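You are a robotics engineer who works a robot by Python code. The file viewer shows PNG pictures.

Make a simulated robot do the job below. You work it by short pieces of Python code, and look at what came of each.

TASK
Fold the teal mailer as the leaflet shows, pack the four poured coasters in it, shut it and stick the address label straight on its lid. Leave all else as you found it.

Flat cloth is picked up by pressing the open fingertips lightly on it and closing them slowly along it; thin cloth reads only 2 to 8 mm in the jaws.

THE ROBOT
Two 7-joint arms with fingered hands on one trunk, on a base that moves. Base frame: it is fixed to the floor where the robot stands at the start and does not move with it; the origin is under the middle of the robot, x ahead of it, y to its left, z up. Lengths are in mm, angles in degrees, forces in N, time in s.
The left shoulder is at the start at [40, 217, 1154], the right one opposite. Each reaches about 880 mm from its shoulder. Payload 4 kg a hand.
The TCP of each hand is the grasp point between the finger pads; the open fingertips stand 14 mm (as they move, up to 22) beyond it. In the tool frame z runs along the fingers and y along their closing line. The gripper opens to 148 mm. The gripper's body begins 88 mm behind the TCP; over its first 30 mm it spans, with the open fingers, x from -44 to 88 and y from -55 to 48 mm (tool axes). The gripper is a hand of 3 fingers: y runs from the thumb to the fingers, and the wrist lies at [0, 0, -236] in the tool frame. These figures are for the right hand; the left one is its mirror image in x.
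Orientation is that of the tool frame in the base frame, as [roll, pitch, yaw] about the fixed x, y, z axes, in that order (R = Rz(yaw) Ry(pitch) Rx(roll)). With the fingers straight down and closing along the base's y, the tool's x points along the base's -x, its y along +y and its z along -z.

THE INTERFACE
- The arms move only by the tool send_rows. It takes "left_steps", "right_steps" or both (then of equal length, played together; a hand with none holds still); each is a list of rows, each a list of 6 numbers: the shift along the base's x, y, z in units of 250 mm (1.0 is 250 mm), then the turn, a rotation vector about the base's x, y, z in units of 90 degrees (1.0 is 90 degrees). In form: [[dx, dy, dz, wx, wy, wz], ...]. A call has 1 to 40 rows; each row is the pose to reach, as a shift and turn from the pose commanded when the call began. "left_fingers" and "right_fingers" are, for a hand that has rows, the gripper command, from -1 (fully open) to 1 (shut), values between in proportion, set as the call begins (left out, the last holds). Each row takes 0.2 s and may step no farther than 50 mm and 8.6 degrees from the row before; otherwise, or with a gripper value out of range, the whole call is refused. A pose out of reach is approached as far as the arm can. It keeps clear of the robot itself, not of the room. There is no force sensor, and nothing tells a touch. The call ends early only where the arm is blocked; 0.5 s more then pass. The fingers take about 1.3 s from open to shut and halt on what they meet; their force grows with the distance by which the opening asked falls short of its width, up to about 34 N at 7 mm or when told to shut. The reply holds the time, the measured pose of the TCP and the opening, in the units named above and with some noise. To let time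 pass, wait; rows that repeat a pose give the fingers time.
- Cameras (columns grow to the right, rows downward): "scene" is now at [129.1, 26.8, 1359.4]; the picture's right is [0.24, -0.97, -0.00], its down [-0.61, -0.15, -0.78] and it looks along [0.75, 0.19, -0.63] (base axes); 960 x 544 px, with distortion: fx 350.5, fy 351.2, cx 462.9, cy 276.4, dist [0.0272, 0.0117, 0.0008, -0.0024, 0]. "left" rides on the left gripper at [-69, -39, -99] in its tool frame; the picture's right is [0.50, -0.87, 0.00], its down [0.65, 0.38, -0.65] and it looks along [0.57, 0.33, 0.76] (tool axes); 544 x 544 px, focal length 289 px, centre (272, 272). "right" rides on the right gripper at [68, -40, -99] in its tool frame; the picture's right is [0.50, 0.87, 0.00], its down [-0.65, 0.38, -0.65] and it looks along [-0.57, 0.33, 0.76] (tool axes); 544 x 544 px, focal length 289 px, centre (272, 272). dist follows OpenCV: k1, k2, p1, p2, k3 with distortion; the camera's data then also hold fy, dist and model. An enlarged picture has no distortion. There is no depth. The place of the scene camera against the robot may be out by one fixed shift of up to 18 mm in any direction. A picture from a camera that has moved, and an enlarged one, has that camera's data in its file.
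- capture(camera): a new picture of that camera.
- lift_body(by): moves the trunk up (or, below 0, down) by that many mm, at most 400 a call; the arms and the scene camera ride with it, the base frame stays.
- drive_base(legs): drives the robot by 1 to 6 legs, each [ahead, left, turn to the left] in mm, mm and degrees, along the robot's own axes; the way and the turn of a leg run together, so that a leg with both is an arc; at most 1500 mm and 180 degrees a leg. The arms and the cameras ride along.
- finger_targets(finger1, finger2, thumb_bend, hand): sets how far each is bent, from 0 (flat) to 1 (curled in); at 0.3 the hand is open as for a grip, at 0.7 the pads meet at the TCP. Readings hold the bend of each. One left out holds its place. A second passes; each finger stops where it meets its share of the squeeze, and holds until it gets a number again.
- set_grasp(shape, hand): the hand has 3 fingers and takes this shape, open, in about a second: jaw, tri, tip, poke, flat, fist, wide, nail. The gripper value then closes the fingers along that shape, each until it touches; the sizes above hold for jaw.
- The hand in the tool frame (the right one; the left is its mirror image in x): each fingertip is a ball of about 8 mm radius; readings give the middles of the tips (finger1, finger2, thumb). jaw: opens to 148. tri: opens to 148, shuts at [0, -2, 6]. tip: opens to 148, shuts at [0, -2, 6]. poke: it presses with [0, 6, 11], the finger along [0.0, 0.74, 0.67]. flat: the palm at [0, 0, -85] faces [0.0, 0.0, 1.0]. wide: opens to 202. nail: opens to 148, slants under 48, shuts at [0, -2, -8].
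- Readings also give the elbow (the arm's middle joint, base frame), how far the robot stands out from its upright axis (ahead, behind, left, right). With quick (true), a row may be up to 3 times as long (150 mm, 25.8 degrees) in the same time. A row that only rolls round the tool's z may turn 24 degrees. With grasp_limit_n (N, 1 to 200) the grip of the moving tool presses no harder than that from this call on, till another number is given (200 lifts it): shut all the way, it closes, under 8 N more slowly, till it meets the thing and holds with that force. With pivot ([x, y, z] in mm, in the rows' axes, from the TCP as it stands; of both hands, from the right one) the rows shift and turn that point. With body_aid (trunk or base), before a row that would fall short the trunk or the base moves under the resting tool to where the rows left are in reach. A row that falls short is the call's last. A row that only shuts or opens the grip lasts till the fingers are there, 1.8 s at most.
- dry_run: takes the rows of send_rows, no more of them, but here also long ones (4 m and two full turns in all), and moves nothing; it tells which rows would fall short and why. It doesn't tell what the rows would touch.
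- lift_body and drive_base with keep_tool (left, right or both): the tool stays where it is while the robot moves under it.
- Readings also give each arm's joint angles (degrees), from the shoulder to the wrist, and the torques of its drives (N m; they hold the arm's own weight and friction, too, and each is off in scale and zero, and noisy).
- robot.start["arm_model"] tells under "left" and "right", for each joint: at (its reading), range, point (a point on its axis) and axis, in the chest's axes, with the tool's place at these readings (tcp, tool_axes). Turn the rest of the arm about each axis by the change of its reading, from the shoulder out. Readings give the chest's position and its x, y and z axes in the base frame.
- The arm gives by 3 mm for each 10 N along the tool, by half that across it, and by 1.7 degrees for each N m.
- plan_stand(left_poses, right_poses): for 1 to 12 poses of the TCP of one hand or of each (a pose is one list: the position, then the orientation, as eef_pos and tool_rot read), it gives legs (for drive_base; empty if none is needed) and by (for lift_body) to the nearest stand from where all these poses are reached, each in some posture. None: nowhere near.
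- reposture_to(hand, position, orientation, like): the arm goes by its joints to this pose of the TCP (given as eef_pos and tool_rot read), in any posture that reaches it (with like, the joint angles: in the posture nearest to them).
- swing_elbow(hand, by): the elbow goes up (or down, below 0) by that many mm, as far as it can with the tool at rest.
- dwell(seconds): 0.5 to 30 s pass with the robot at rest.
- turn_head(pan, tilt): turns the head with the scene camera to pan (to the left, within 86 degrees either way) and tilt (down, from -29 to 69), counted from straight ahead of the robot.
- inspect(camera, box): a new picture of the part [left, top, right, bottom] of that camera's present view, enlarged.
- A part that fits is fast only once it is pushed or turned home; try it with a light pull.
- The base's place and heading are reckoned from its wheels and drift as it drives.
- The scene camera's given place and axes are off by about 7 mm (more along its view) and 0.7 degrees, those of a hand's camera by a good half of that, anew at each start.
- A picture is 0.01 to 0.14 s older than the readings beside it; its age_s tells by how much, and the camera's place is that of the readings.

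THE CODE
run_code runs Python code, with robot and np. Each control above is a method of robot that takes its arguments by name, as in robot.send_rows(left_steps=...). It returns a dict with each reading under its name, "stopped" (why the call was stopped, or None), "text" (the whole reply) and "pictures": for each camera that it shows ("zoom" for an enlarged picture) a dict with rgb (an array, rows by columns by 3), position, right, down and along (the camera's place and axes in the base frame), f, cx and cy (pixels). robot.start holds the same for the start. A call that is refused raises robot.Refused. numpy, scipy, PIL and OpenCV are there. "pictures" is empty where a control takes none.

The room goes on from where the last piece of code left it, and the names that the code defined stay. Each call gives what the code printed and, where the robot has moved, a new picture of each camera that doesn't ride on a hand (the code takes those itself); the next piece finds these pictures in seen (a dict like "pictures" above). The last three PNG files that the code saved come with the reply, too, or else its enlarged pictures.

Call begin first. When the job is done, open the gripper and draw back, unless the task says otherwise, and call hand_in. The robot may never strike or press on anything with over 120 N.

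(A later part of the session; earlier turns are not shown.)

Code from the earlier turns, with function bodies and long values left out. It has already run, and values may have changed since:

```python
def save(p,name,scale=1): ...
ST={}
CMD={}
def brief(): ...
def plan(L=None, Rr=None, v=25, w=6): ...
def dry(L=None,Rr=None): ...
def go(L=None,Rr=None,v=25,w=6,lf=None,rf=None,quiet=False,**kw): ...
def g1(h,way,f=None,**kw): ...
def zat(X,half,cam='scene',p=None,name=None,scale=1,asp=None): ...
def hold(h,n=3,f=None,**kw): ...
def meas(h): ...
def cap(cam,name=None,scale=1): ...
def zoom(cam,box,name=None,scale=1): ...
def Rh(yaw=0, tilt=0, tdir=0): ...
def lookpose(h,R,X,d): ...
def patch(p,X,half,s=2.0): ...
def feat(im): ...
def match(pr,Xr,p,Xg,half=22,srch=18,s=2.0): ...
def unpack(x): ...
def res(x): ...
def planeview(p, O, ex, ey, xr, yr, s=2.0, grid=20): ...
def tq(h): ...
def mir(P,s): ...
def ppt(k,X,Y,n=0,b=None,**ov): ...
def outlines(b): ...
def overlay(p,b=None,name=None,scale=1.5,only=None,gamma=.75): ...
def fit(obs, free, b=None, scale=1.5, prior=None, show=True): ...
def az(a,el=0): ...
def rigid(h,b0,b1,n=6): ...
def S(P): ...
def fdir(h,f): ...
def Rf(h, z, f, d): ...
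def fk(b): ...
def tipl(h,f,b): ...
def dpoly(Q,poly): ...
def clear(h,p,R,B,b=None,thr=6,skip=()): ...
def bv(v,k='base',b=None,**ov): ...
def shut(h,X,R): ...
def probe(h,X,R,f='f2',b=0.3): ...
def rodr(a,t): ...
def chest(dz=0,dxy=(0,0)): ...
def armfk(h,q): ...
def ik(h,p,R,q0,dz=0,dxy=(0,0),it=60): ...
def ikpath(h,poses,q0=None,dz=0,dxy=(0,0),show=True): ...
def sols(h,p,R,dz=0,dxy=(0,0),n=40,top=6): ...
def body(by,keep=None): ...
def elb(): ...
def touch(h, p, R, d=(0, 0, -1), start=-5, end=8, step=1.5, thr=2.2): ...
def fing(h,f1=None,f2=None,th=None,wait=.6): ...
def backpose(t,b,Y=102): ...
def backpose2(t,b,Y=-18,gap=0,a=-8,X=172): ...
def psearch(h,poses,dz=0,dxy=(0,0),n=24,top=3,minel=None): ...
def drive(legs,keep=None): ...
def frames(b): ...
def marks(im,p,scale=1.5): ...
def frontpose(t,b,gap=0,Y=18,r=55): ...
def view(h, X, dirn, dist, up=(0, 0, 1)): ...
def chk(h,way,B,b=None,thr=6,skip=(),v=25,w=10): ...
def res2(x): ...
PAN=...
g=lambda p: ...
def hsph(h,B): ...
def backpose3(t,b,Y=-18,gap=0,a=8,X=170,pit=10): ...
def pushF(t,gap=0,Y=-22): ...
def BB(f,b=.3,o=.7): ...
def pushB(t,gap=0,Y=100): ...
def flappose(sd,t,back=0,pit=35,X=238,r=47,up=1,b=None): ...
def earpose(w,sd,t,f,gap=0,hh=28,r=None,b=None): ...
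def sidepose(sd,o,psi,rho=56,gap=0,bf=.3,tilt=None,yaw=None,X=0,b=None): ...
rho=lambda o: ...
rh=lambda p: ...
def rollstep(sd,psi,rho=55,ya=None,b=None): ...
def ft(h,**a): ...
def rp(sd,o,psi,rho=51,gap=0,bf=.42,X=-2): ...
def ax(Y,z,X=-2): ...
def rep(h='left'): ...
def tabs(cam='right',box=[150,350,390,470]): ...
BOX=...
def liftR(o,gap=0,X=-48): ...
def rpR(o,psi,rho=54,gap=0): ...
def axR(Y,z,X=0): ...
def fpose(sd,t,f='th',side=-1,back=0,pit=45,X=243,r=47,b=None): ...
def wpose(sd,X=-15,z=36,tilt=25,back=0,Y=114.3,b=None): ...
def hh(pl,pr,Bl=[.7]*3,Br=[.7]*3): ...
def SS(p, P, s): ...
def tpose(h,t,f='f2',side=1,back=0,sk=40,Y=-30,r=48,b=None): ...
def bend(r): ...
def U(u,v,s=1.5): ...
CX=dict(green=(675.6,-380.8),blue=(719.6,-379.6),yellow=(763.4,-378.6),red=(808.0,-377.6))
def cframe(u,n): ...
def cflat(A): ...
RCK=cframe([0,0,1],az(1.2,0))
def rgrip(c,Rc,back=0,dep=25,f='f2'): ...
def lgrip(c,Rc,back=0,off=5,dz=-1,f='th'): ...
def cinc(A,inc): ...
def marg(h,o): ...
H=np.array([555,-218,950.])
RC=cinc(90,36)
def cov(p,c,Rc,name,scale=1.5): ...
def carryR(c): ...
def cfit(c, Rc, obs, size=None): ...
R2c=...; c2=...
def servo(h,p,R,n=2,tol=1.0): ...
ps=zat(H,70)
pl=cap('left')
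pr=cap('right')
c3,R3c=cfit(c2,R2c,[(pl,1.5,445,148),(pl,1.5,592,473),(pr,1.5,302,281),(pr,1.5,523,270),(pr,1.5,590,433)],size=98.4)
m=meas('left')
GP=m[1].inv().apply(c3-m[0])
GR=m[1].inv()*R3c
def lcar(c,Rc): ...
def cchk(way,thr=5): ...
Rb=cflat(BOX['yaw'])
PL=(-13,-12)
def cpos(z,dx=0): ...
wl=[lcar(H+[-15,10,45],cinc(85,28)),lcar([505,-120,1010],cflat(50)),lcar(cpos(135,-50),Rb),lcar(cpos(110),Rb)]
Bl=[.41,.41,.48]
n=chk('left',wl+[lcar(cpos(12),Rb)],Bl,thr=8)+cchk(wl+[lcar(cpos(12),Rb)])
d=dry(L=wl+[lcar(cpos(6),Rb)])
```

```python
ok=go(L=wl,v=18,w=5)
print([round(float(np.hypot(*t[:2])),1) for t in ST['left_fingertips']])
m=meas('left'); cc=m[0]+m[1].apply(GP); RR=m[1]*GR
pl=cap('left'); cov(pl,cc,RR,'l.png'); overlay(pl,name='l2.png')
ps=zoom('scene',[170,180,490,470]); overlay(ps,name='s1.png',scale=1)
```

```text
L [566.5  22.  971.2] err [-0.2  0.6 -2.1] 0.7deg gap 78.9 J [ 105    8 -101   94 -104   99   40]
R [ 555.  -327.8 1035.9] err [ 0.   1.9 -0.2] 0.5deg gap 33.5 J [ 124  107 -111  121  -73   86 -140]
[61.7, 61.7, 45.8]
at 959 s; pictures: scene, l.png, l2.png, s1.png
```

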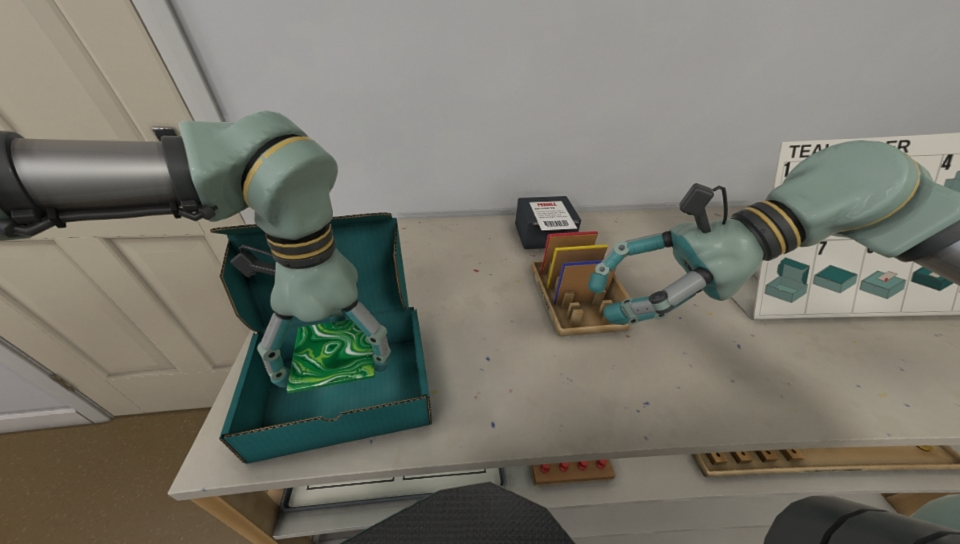

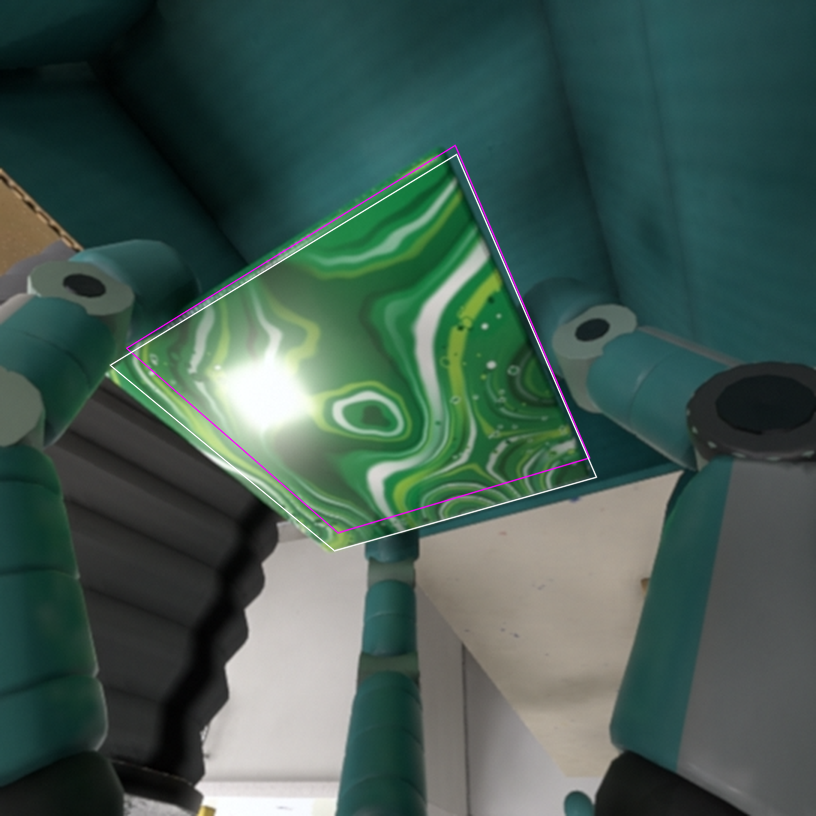

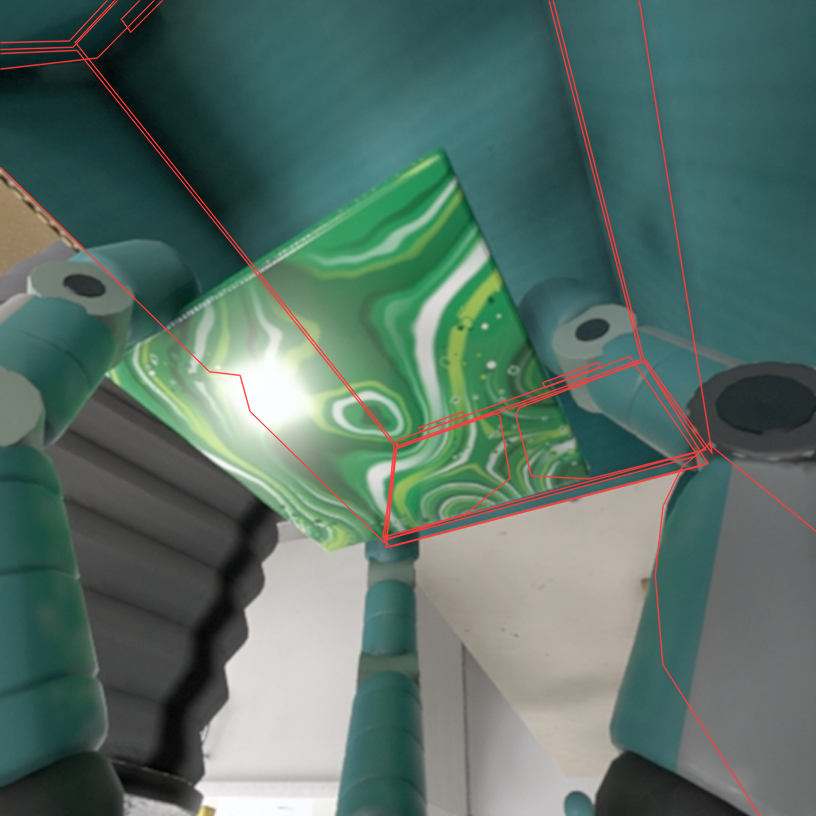

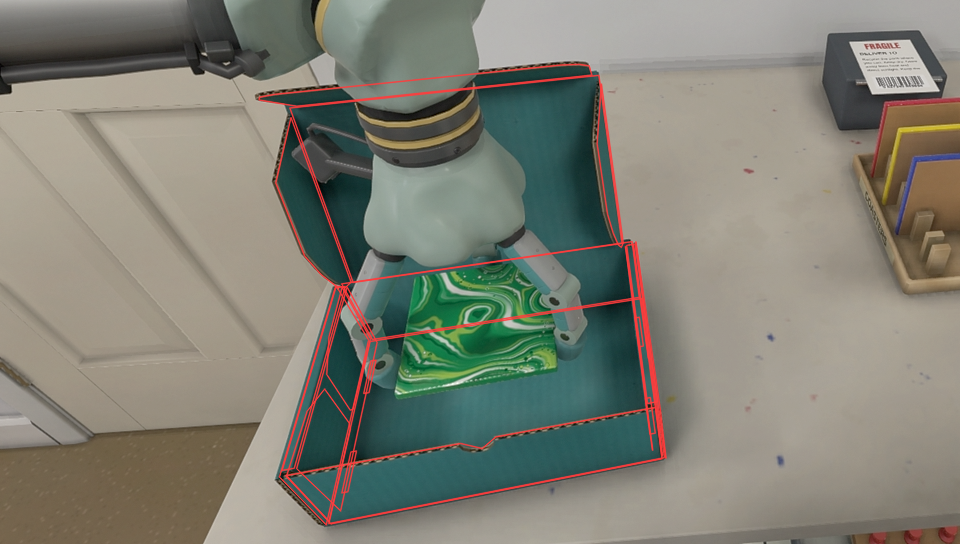

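```python
RV=Rf('left',[0,0,-1],'th',bv([1,0,0]))
def lplace(ztcp):
    p=cpos(0)-RV.apply(GP); p[2]=ztcp; return p,RV
go(L=[lplace(920)],v=12)
go(L=[lplace(890)],v=8); servo('left',*lplace(888))
p,R=CMD['left']; go(L=[(p+[0,0,-9.5],R)],v=3); hold('left',2); brief()
ps=zoom('scene',[170,180,490,470]); save(ps,'s0.png')
fing('left',bend(70),bend(70),bend(57),wait=.8)
print([round(float(np.hypot(*t[:2])),1) for t in ST['left_fingertips']])
pl=cap('left'); cov(pl,cpos(5.4),Rb,'l.png')
go(L=[lplace(915),lplace(985)],v=15)
ps=zoom('scene',[170,180,490,470]); cov(ps,cpos(5.4),Rb,'s1.png',1)
```

```text
L [564.1  23.4 917.9] err [-2.5  1.9 -2.1] 0.7deg gap 78.9 J [ 100    9 -103   98 -110   93   46]
R [ 554.9 -327.8 1036. ] err [-0.1  1.9 -0.1] 0.4deg gap 33.5 J [ 124  107 -111  121  -73   86 -140]
L [564.6  23.5 887.2] err [-2.1  2.1 -2.8] 0.6deg gap 78.8 J [  97    8 -105   98 -112   90   48]
R [ 554.9 -327.8 1036. ] err [-0.1  1.9 -0.1] 0.4deg gap 33.5 J [ 124  107 -111  121  -73   86 -140]
left servo err [ 0.9 -0.   0.1]
L [566.3  21.9 879.5] err [-2.4  2.5 -1.8] 0.7deg gap 78.8 J [  96    8 -105   98 -113   89   48]
R [ 554.9 -327.9 1036. ] err [-0.1  1.9 -0.1] 0.4deg gap 33.5 J [ 124  107 -111  121  -73   86 -140]
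L [566.3  21.8 879.5] err [-2.4  2.4 -1.8] 0.6deg gap 78.8 J [  96    8 -105   98 -113   89   48]
R [ 554.9 -327.9 1036. ] err [-0.1  1.9 -0.1] 0.4deg gap 33.5 J [ 124  107 -111  121  -73   86 -140]
left [[-61.9, 35.7, 5.9], [60.9, 34.9, 5.3], [0.2, -56.6, 5.8]]
[71.5, 70.2, 56.6]
L [564.1  23.3 983. ] err [-2.6  1.8 -2. ] 0.7deg gap 97.1 J [ 106    9 -100   97 -104   98   42]
R [ 554.6 -327.9 1036.1] err [-0.4  1.8 -0. ] 0.4deg gap 33.5 J [ 124  107 -111  121  -73   86 -140]
at 968 s; pictures: scene, s0.png, l.png, s1.png
```

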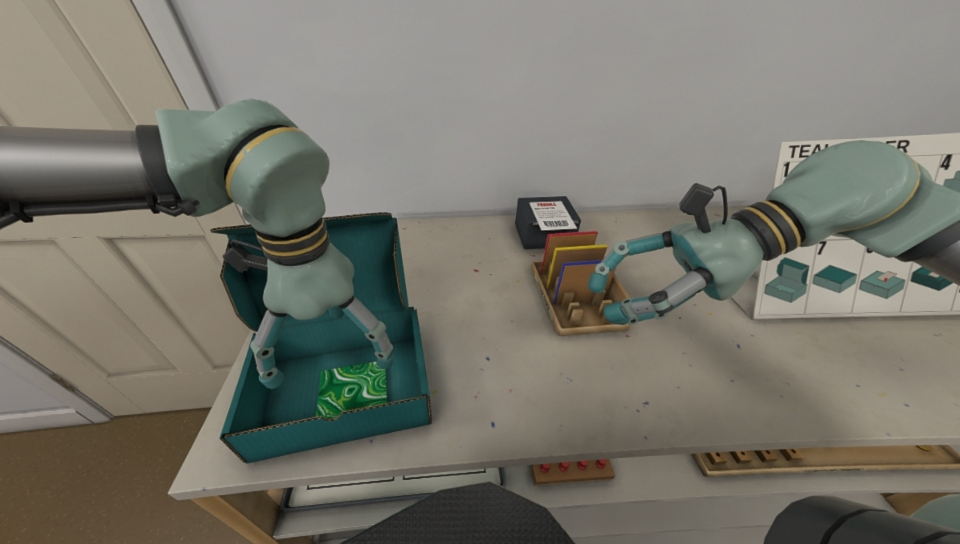

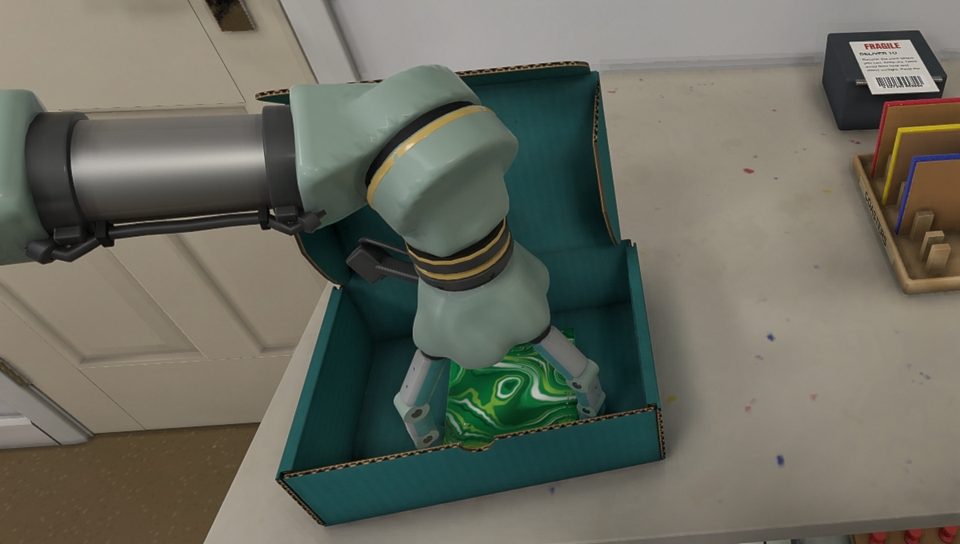

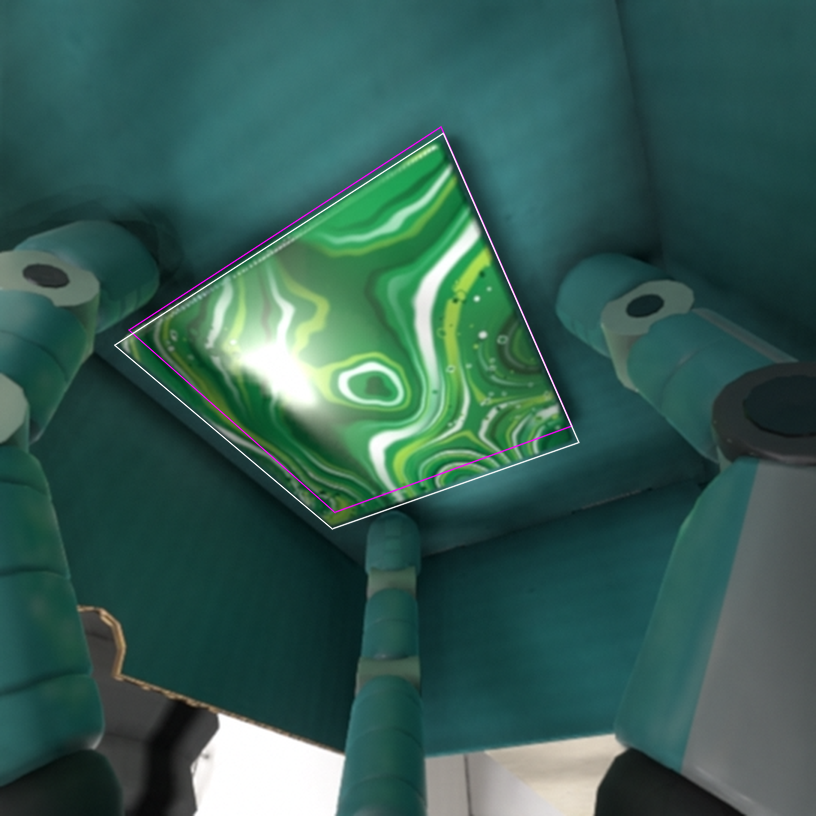

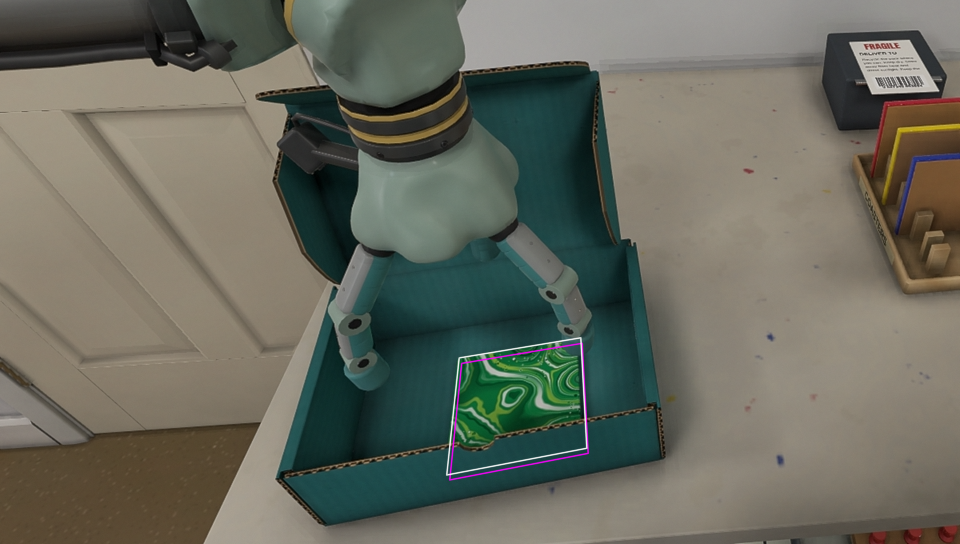

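```python
CZ=914.0
def fetch(name):
    c=np.array([*CX[name],CZ])
    hold('right',3,f=0.42)
    wr=[rgrip([610,-340,1030],cinc(45,66),back=30),rgrip(c+[-10,0,0],RCK,back=100),rgrip(c,RCK,back=70),rgrip(c,RCK,back=38)]
    d=dry(Rr=wr+[rgrip(c,RCK)]+carryR(c)); print(d)
    if 'every' not in d: return
    if not go(Rr=wr,w=7,quiet=True): return
    servo('right',*rgrip(c,RCK,back=38),n=1)
    pr=cap('right'); cov(pr,c,RCK,'r0.png')
    p,R=CMD['right']; go(Rr=[(p+[0,0,-38],R)],v=10,quiet=True); servo('right',*rgrip(c,RCK),n=1)
    hold('right',7,f=1,grasp_limit_n=30); print(ST['right_finger_gap'],ST['right_fingertips'])
    if not 4<ST['right_finger_gap']<11: return
    p,R=CMD['right']; go(Rr=[(p+[0,0,12],R)],v=4,quiet=True); go(Rr=[rgrip(c+[0,0,60],RCK)],v=8,quiet=True)
    go(Rr=carryR(c),v=20,w=5,quiet=True); print(ST['right_finger_gap'])
    return True
def standoff():
    p,R=CMD['left']
    wl=[(p+bv([-50,0,40]),R),lgrip(H+[-45,10,30],RC,back=105),lgrip(H,RC,back=70)]
    n=chk('left',wl,[.3]*3,thr=8); d=dry(L=wl); print(n,d)
    if n or 'every' not in d: return
    go(L=wl[:1],quiet=True); go(L=wl[1:],w=8,lf=-1); hold('left',1)
    return True
if fetch('blue') and standoff():
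    pl=cap('left'); cov(pl,c2,R2c,'l.png')
    pr=cap('right'); cov(pr,c2,R2c,'r.png')
    ps=zat(H,70); cov(ps,c2,R2c,'s1.png',1)
```

```text
every row is in reach
right servo err [-0.   0.1 -0.1]
right servo err [ 2.2  0.5 -0.8]
7.2 [[5.0, 1.6, 3.6], [-10.9, 7.9, 5.4], [-0.4, -6.3, 3.8]]
7.2
0 every row is in reach
L [ 553.9 -170.3 1006.9] err [-1.1 -0.5 -0.8] 0.5deg gap 148.1 J [  87    2  -78   97 -104   79  141]
R [ 555.9 -238.7  975.2] err [0.9 2.  3.7] 0.4deg gap 7.2 J [ 101   95 -110  130  -68   50 -129]
at 993 s; pictures: scene, l.png, r.png, s1.png
```

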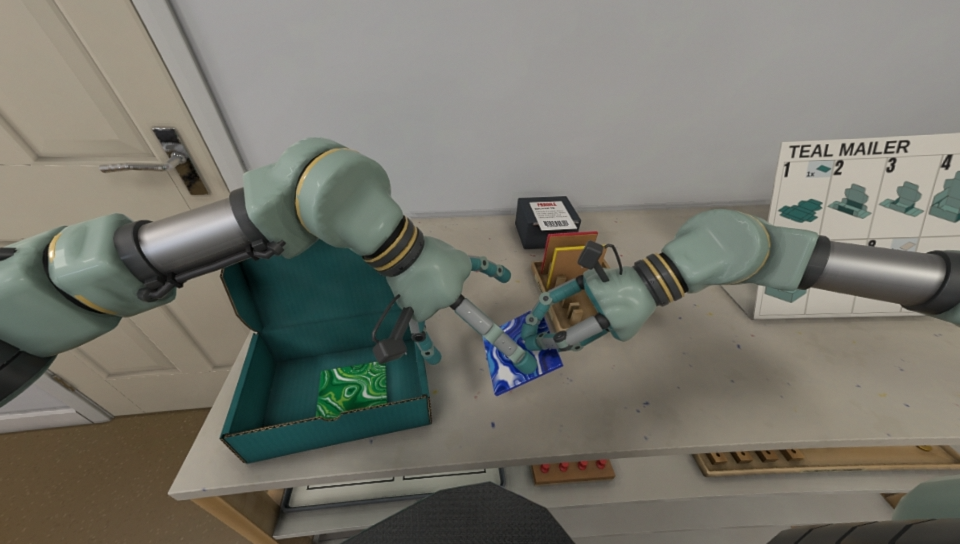

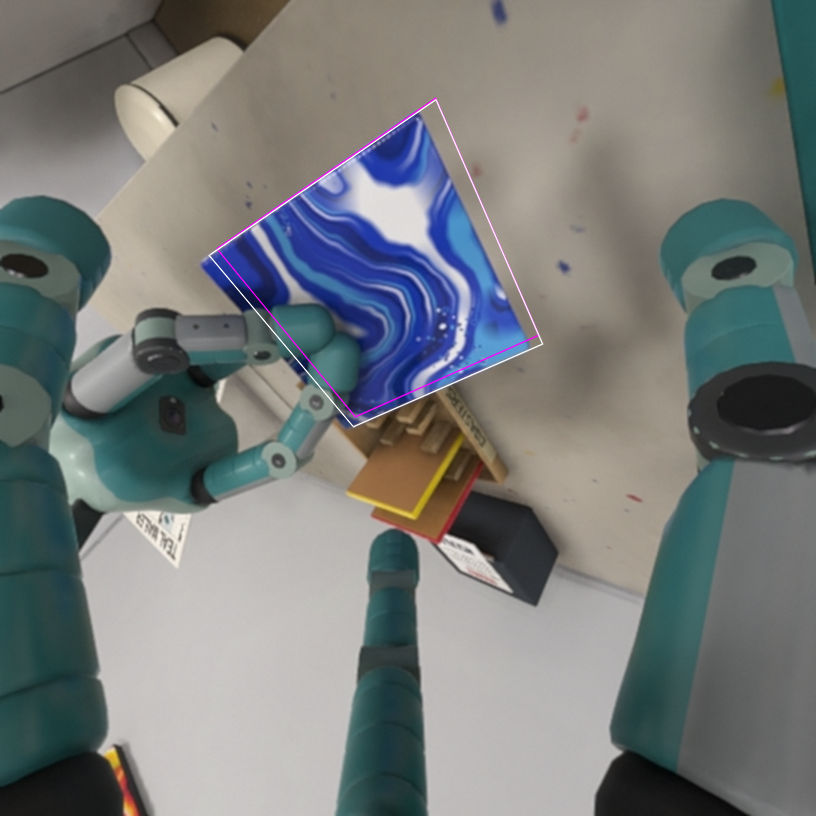

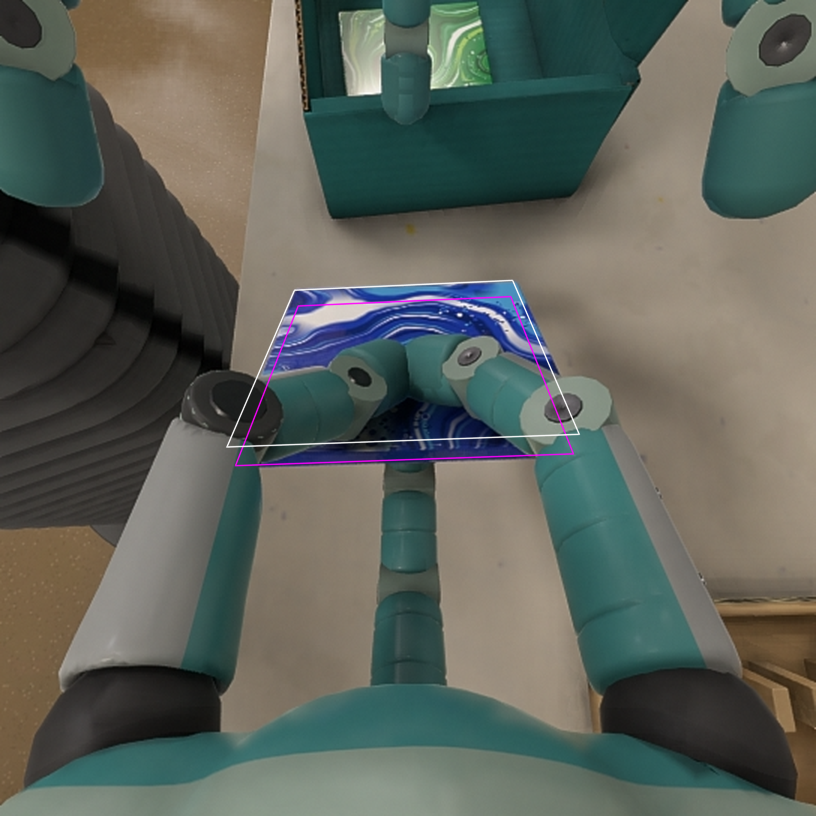

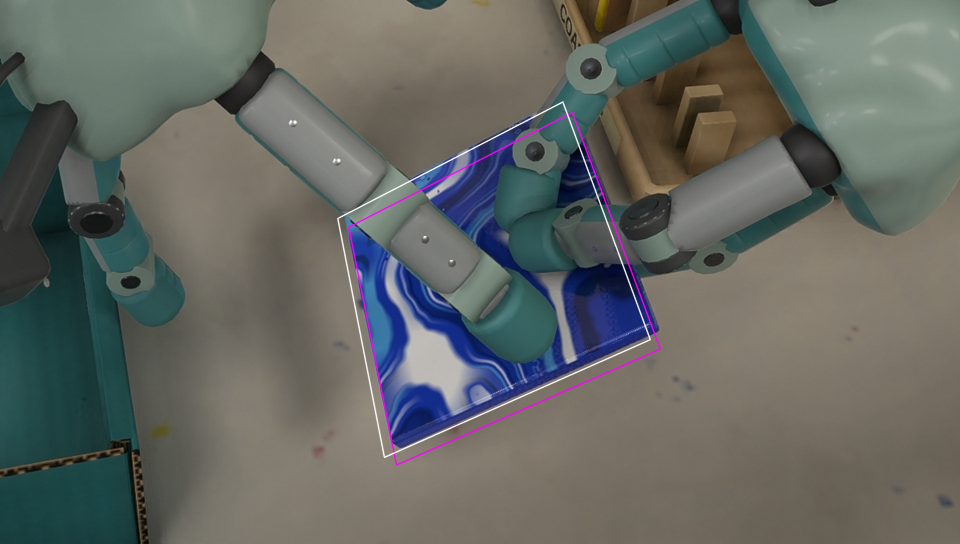

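```python
def radii(h='left'): return [round(float(np.hypot(*t[:2])),1) for t in ST[h+'_fingertips']]
def take(c2,R2c,dz=0.5):
    go(L=[lgrip(c2,R2c,back=35),lgrip(c2,R2c,dz=dz)],v=12,quiet=True); hold('left',1)
    servo('left',*lgrip(c2,R2c,dz=dz),n=3)
    hold('left',1,grasp_limit_n=25)
    fing('left',bend(56),bend(56),bend(48),wait=.8); r=radii(); print(r)
    if not (119<r[0]+r[1]<130 and min(r[:2])>57): print('no contact?'); return
    hold('right',5,f=0.55); print(radii()); return True
c2,R2c=cfit(c2,R2c,[(pl,1.5,421,113),(pl,1.5,533,345),(pl,1.5,348,428),(pl,1.5,201,265),(pr,1.5,296,291),(pr,1.5,514,281),(ps,1,346,216),(ps,1,392,443),(ps,1,656,324)],size=98.4)
take(c2,R2c)
pl=cap('left'); cov(pl,c2,R2c,'l.png')
pr=cap('right'); cov(pr,c2,R2c,'r.png')
```

```text
d(u,w,n) [4.  0.6 1.8] rot [-1.  -0.   0.5] size 99.0 res [0.5 1.  0.6 0.8 1.4 1.  0.4 0.5 0.4]
left servo err [-0.9 -1.2 -0.3]
left [[-55.2, 31.2, 5.2], [53.6, 30.3, 6.6], [0.5, -49.8, 4.1]]
[63.4, 61.6, 49.8]
[63.4, 62.6, 48.1]
at 1001 s; pictures: scene, l.png, r.png
```

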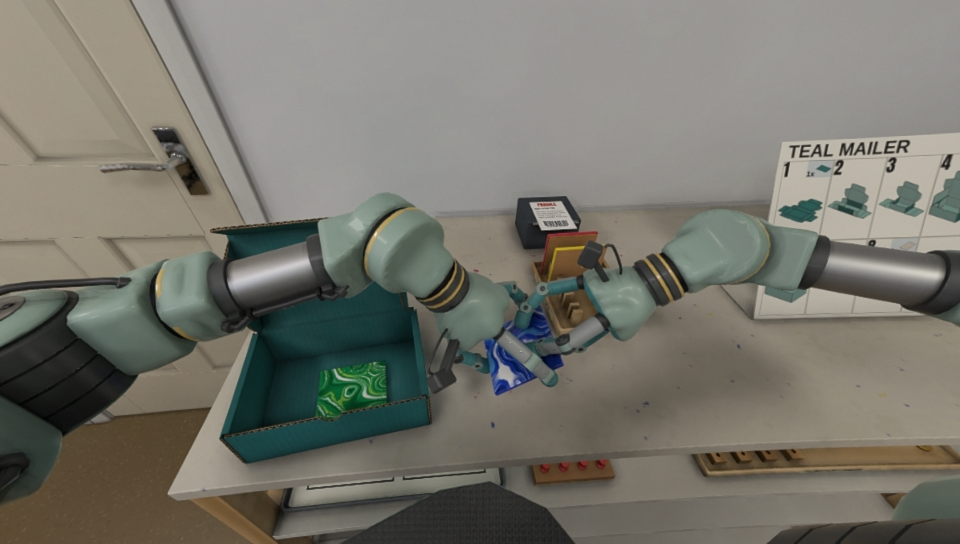

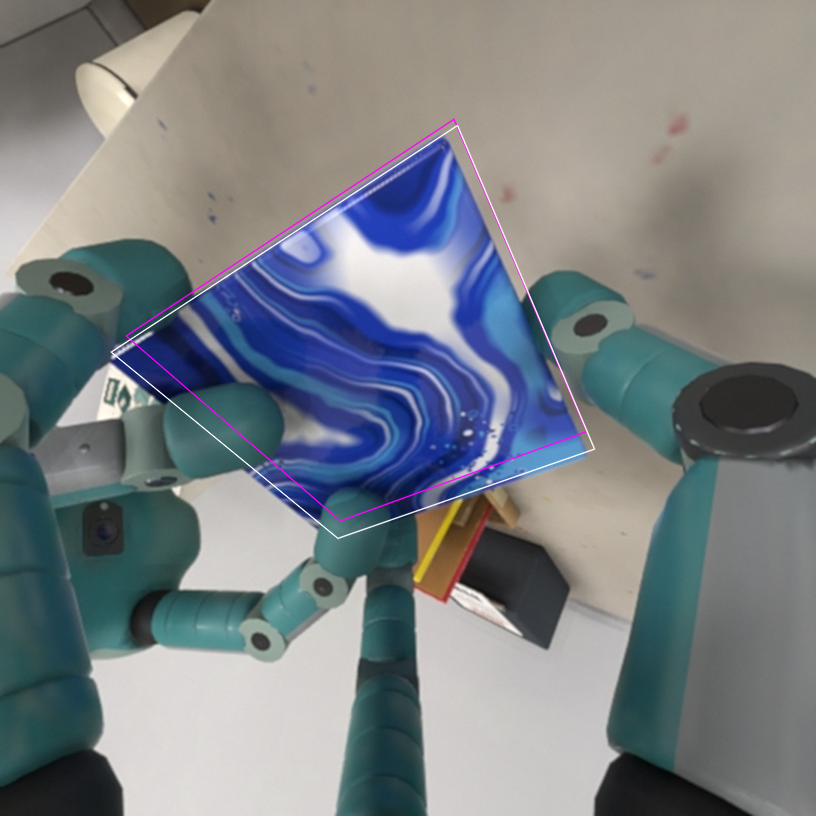

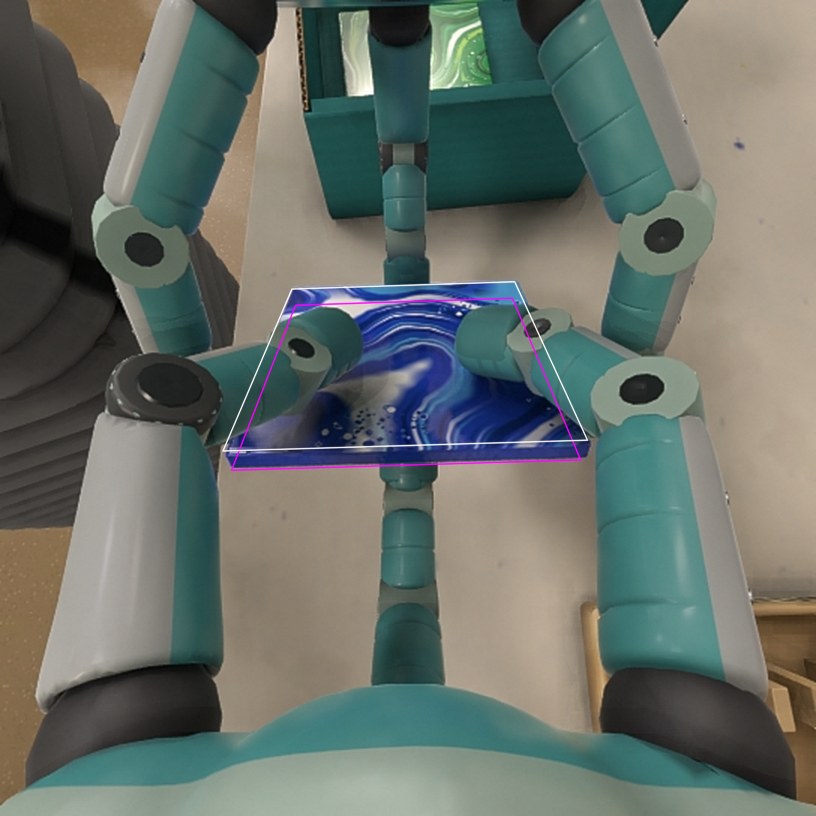

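```python
def inhand(c3,R3c):
    global GP,GR
    m=meas('left'); GP=m[1].inv().apply(c3-m[0]); GR=m[1].inv()*R3c
    print('in hand',GP,np.round((GR*(lgrip(H,RC)[1].inv()*RC).inv()).as_rotvec(degrees=True),1))
def stow(k,above=2.5):
    go(Rr=[rgrip(H,RC,back=50),rgrip(H,RC,back=110)],v=15,quiet=True)
    zc=1.4+3.6+7.2*k+above
    wl=[lcar(H+[-15,10,45],cinc(85,28)),lcar([505,-120,1010],cflat(50)),lcar(cpos(135,-50),Rb),lcar(cpos(110),Rb),lcar(cpos(zc+30),Rb)]
    n=chk('left',wl,[.41,.41,.48],thr=7)+cchk(wl); d=dry(L=wl+[lcar(cpos(zc),Rb)]); print(n,d)
    if n or 'every' not in d: return
    if not go(L=wl[:4],v=18,w=5,quiet=True): return
    print(radii())
    go(L=[wl[4],lcar(cpos(zc+12),Rb)],v=10,quiet=True); servo('left',*lcar(cpos(zc+10),Rb))
    p,R=CMD['left']; go(L=[(p+[0,0,-10],R)],v=3,quiet=True); hold('left',2); print('z err',meas('left')[0]-lcar(cpos(zc),Rb)[0],radii())
    fing('left',bend(71),bend(71),bend(58),wait=.8)
    pl=cap('left'); cov(pl,cpos(zc-above),Rb,'l.png')
    p,R=CMD['left']; go(L=[(p+[0,0,25],R),lplace(985)],v=15)
    ps=zoom('scene',[170,180,490,470]); save(ps,'s1.png')
    return True
c3,R3c=cfit(c2,R2c,[(pl,1.5,448,139),(pl,1.5,592,457),(pl,1.5,108,358),(pr,1.5,293,290),(pr,1.5,517,283),(pr,1.5,589,441),(pr,1.5,225,453)],size=98.4)
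inhand(c3,R3c)
stow(1)
```

```text
d(u,w,n) [2.  0.7 1.5] rot [ 0.4  0.1 -0.1] size 99.0 res [0.5 1.7 0.8 0.3 1.  0.3 0.3]
in hand [2.1 7.4 4.5] [ 0.1  0.4 -0.1]
0 every row is in reach
[63.4, 62.6, 46.3]
left servo err [-2.2  0.5 -1.9]
z err [-1.   0.9  0.2] [63.4, 62.6, 46.3]
left [[-62.8, 37.0, 5.9], [63.0, 37.1, 6.9], [-0.8, -59.1, 5.7]]
L [564.9  24.3 982.1] err [-1.2  1.9 -2.9] 0.7deg gap 100.1 J [ 108    9 -103   97 -101   94   43]
R [ 553.5 -329.7 1039.1] err [-1.5  0.   3. ] 0.5deg gap 33.3 J [ 111  106 -102  121  -69   82 -142]
at 1018 s; pictures: scene, l.png, s1.png
```

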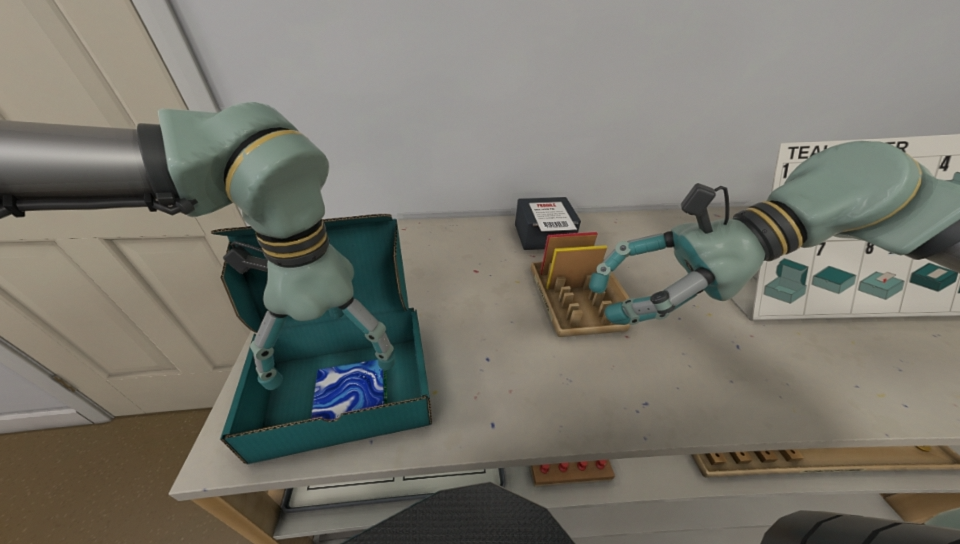

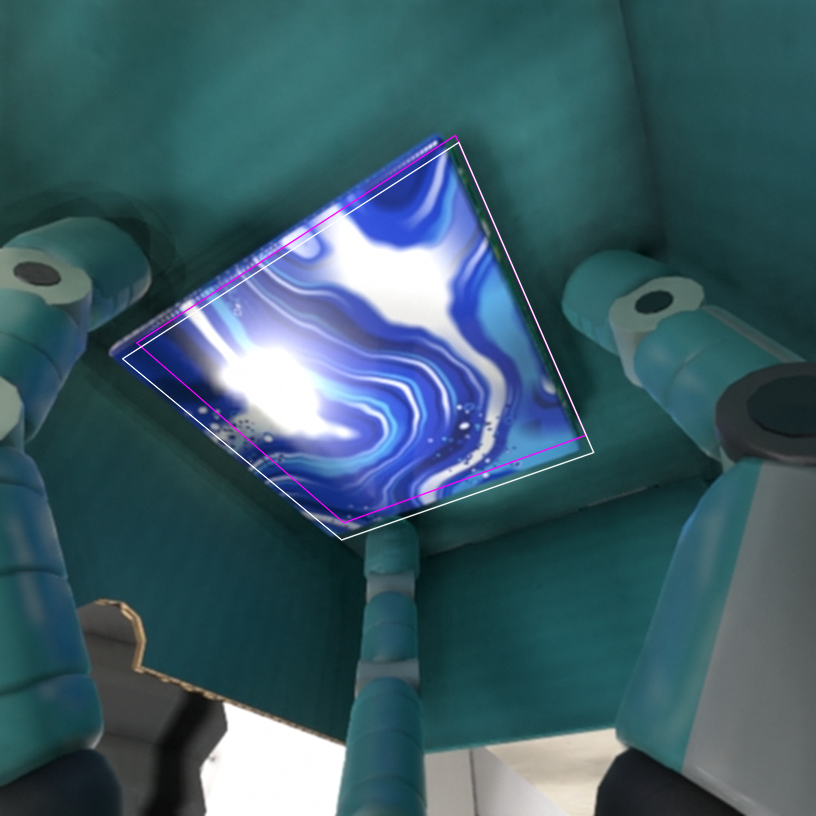

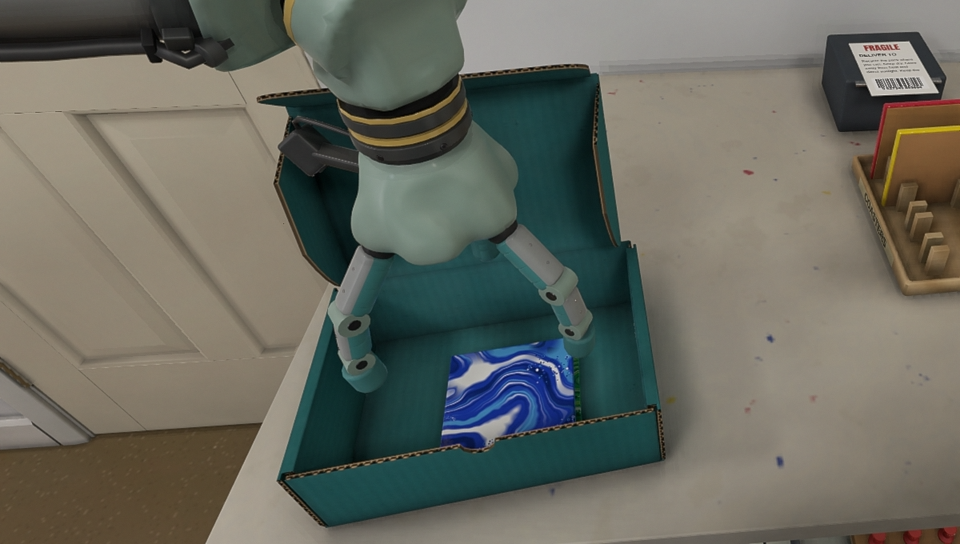

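```python
PL=(-12,-13)
if fetch('yellow') and standoff():
    pl=cap('left'); cov(pl,c2,R2c,'l.png')
    pr=cap('right'); cov(pr,c2,R2c,'r.png')
    ps=zat(H,70); cov(ps,c2,R2c,'s1.png',1)
```

```text
every row is in reach
right servo err [-0.4  0.4  0.7]
right servo err [-0.  -2.   0.8]
4.9 [[5.2, 1.2, 5.5], [-12.6, 8.4, 4.7], [-0.2, -6.1, 4.9]]
5.6
0 every row is in reach
L [ 552.8 -166.6 1004. ] err [-2.2  3.3 -3.7] 0.7deg gap 145.9 J [ 91   4 -84  98 -97  72 142]
R [ 553.8 -239.4  972.1] err [-1.2  1.3  0.6] 0.4deg gap 5.6 J [  85   96  -94  131  -66   49 -129]
at 1043 s; pictures: scene, l.png, r.png, s1.png
```

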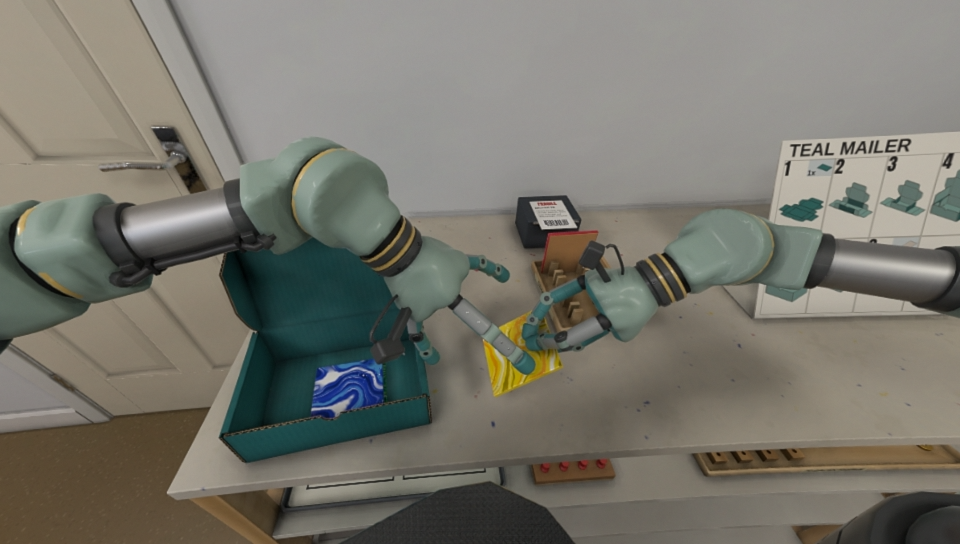

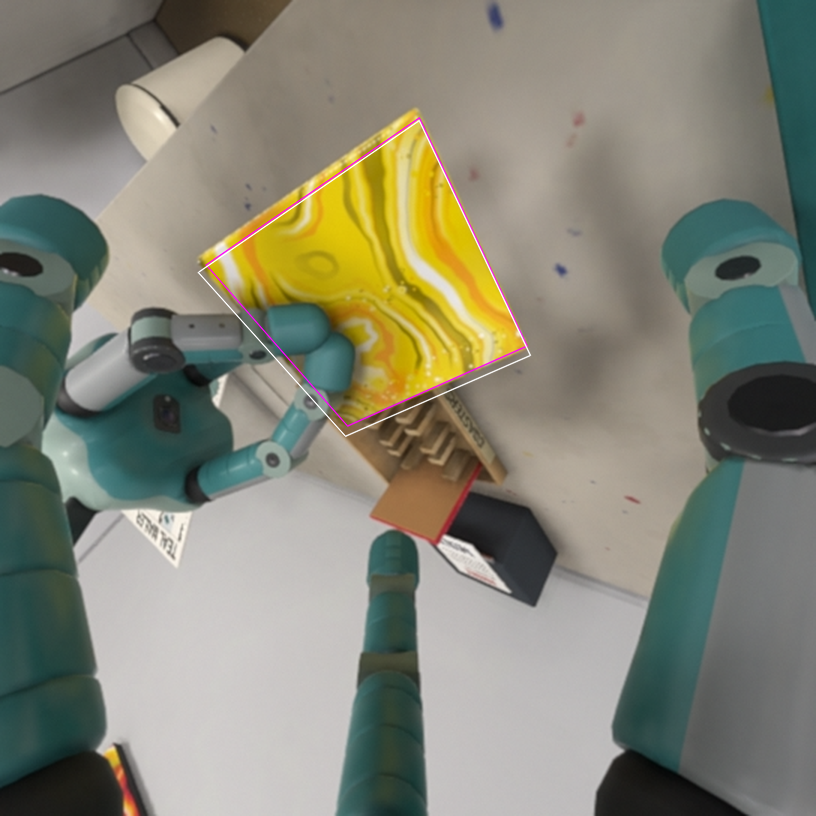

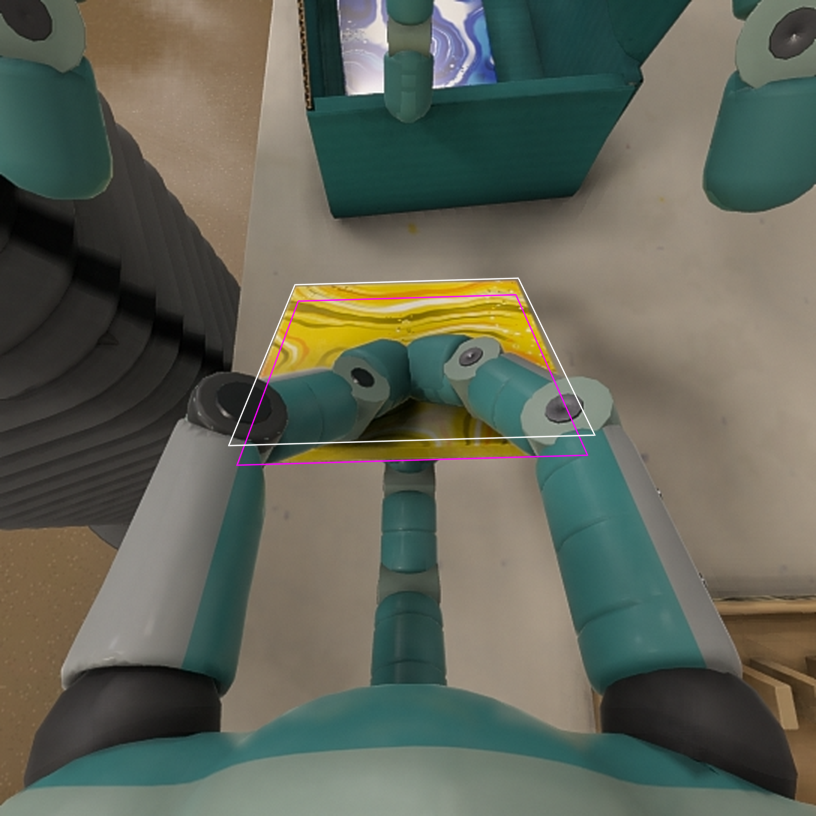

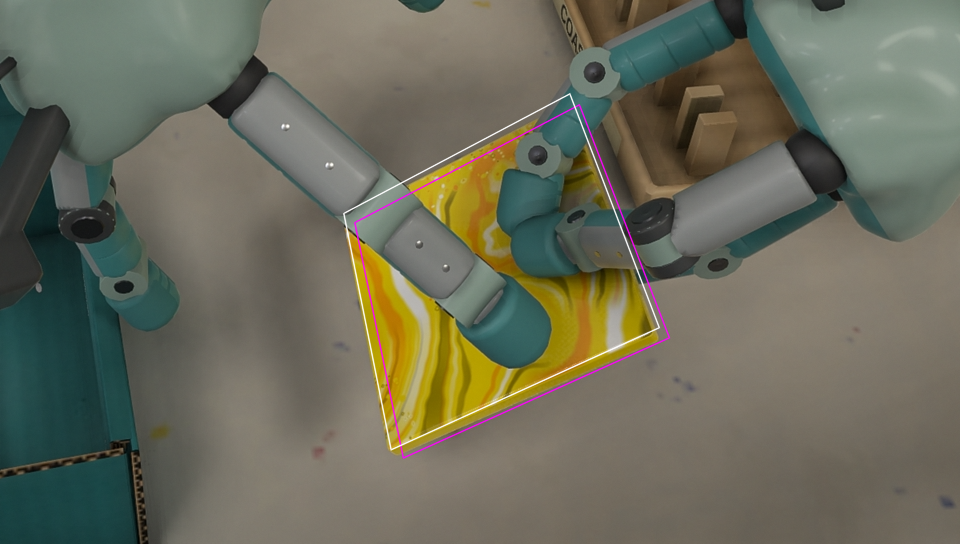

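```python
c2,R2c=cfit(c2,R2c,[(pl,1.5,418,112),(pl,1.5,528,347),(pl,1.5,345,430),(pl,1.5,198,264),(pr,1.5,295,287),(pr,1.5,515,280),(ps,1,390,449),(ps,1,655,331)],size=98.4)
take(c2,R2c)
pl=cap('left'); cov(pl,c2,R2c,'l.png')
pr=cap('right'); cov(pr,c2,R2c,'r.png')
```

```text
d(u,w,n) [-1.3 -1.9 -0.4] rot [-0.  -0.7 -0.4] size 99.0 res [1.1 0.8 0.3 0.8 0.6 1.4 0.8 0.6]
left servo err [-0.4 -0.4 -0.5]
left [[-54.9, 30.8, 6.0], [54.8, 31.1, 6.4], [-0.6, -50.3, 5.9]]
[62.9, 63.0, 50.3]
[63.4, 63.0, 48.0]
at 1050 s; pictures: scene, l.png, r.png
```

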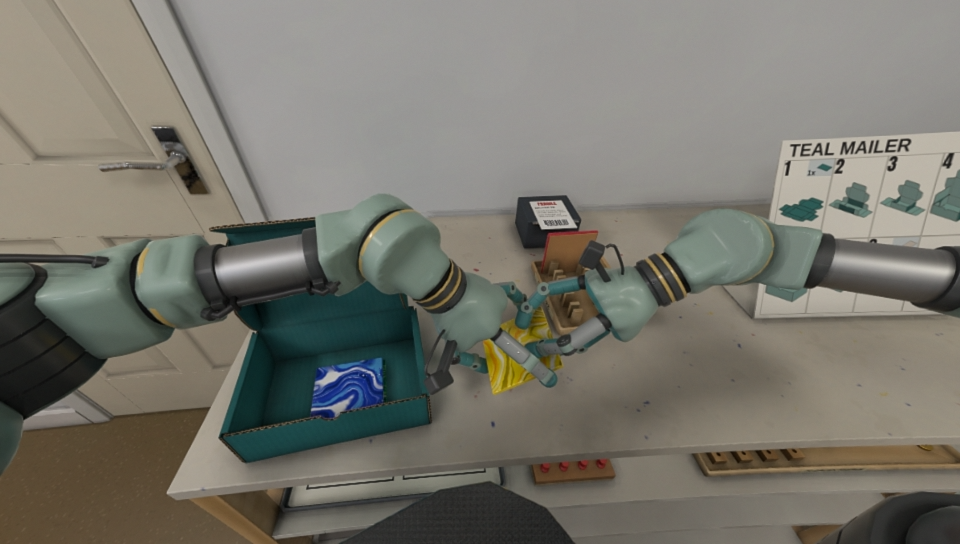

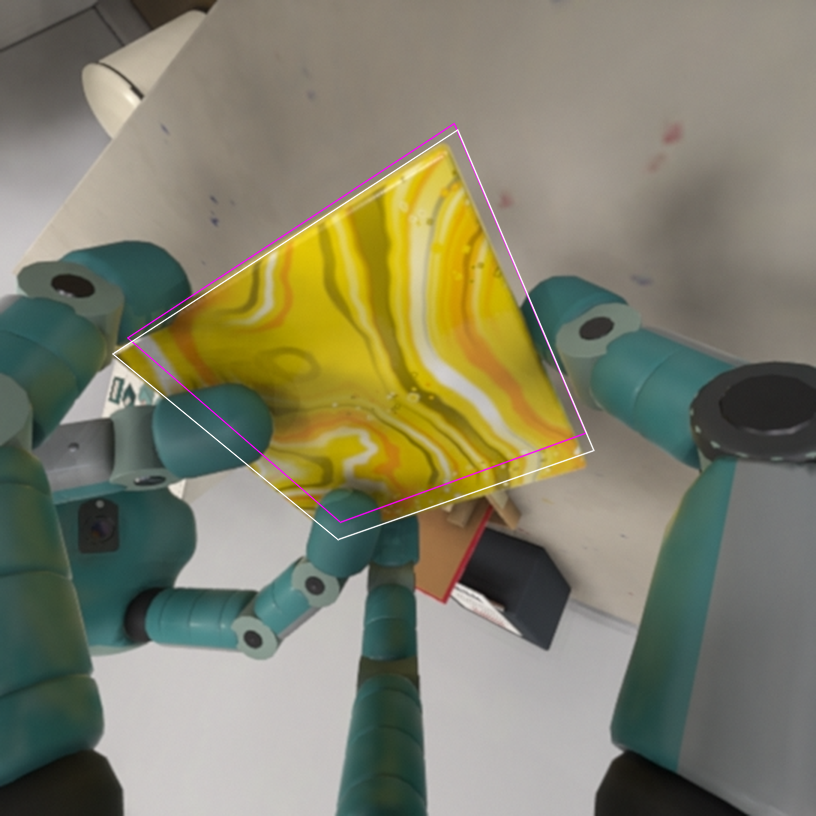

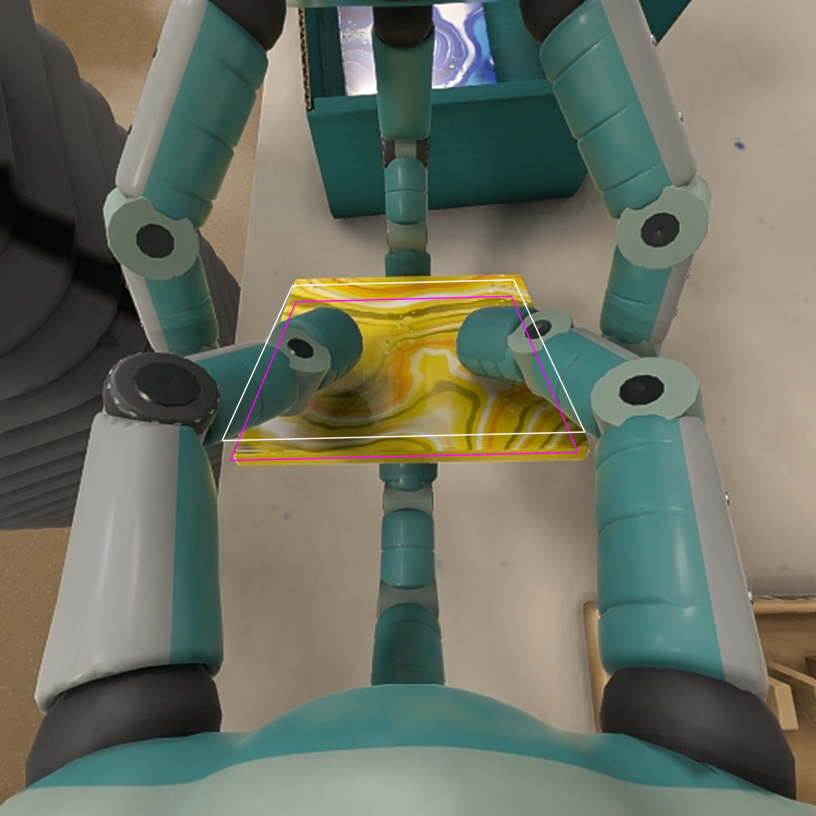

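```python
c3,R3c=cfit(c2,R2c,[(pl,1.5,447,147),(pl,1.5,587,465),(pl,1.5,112,356),(pr,1.5,296,278),(pr,1.5,520,275),(pr,1.5,589,446),(pr,1.5,231,448)],size=98.4)
inhand(c3,R3c); t=ST['left_fingertips']; GP[0]=(t[0][0]+t[1][0])/2
ok=stow(2)
```

```text
d(u,w,n) [2.6 1.4 1.5] rot [-0.4  3.5 -0.5] size 99.0 res [1.8 0.6 1.3 0.7 0.7 1.1 0.7]
in hand [1.5 7.8 4.3] [ 3.4 -0.3  0.5]
0 every row is in reach
[63.4, 61.8, 46.6]
left servo err [ 1.3  0.4 -0. ]
z err [-0.9 -0.8  0.4] [63.2, 63.2, 46.6]
left [[-62.4, 37.0, 5.8], [62.1, 36.2, 5.7], [0.1, -58.7, 5.8]]
L [566.2  21.6 982.1] err [-1.7  2.2 -2.9] 0.6deg gap 99.9 J [ 111    8 -105   96  -97   92   42]
R [ 556.  -327.5 1037.9] err [1.  2.2 1.8] 0.5deg gap 33.9 J [  89  105  -84  121  -62   76 -145]
at 1068 s; pictures: scene, l.png, s1.png
```

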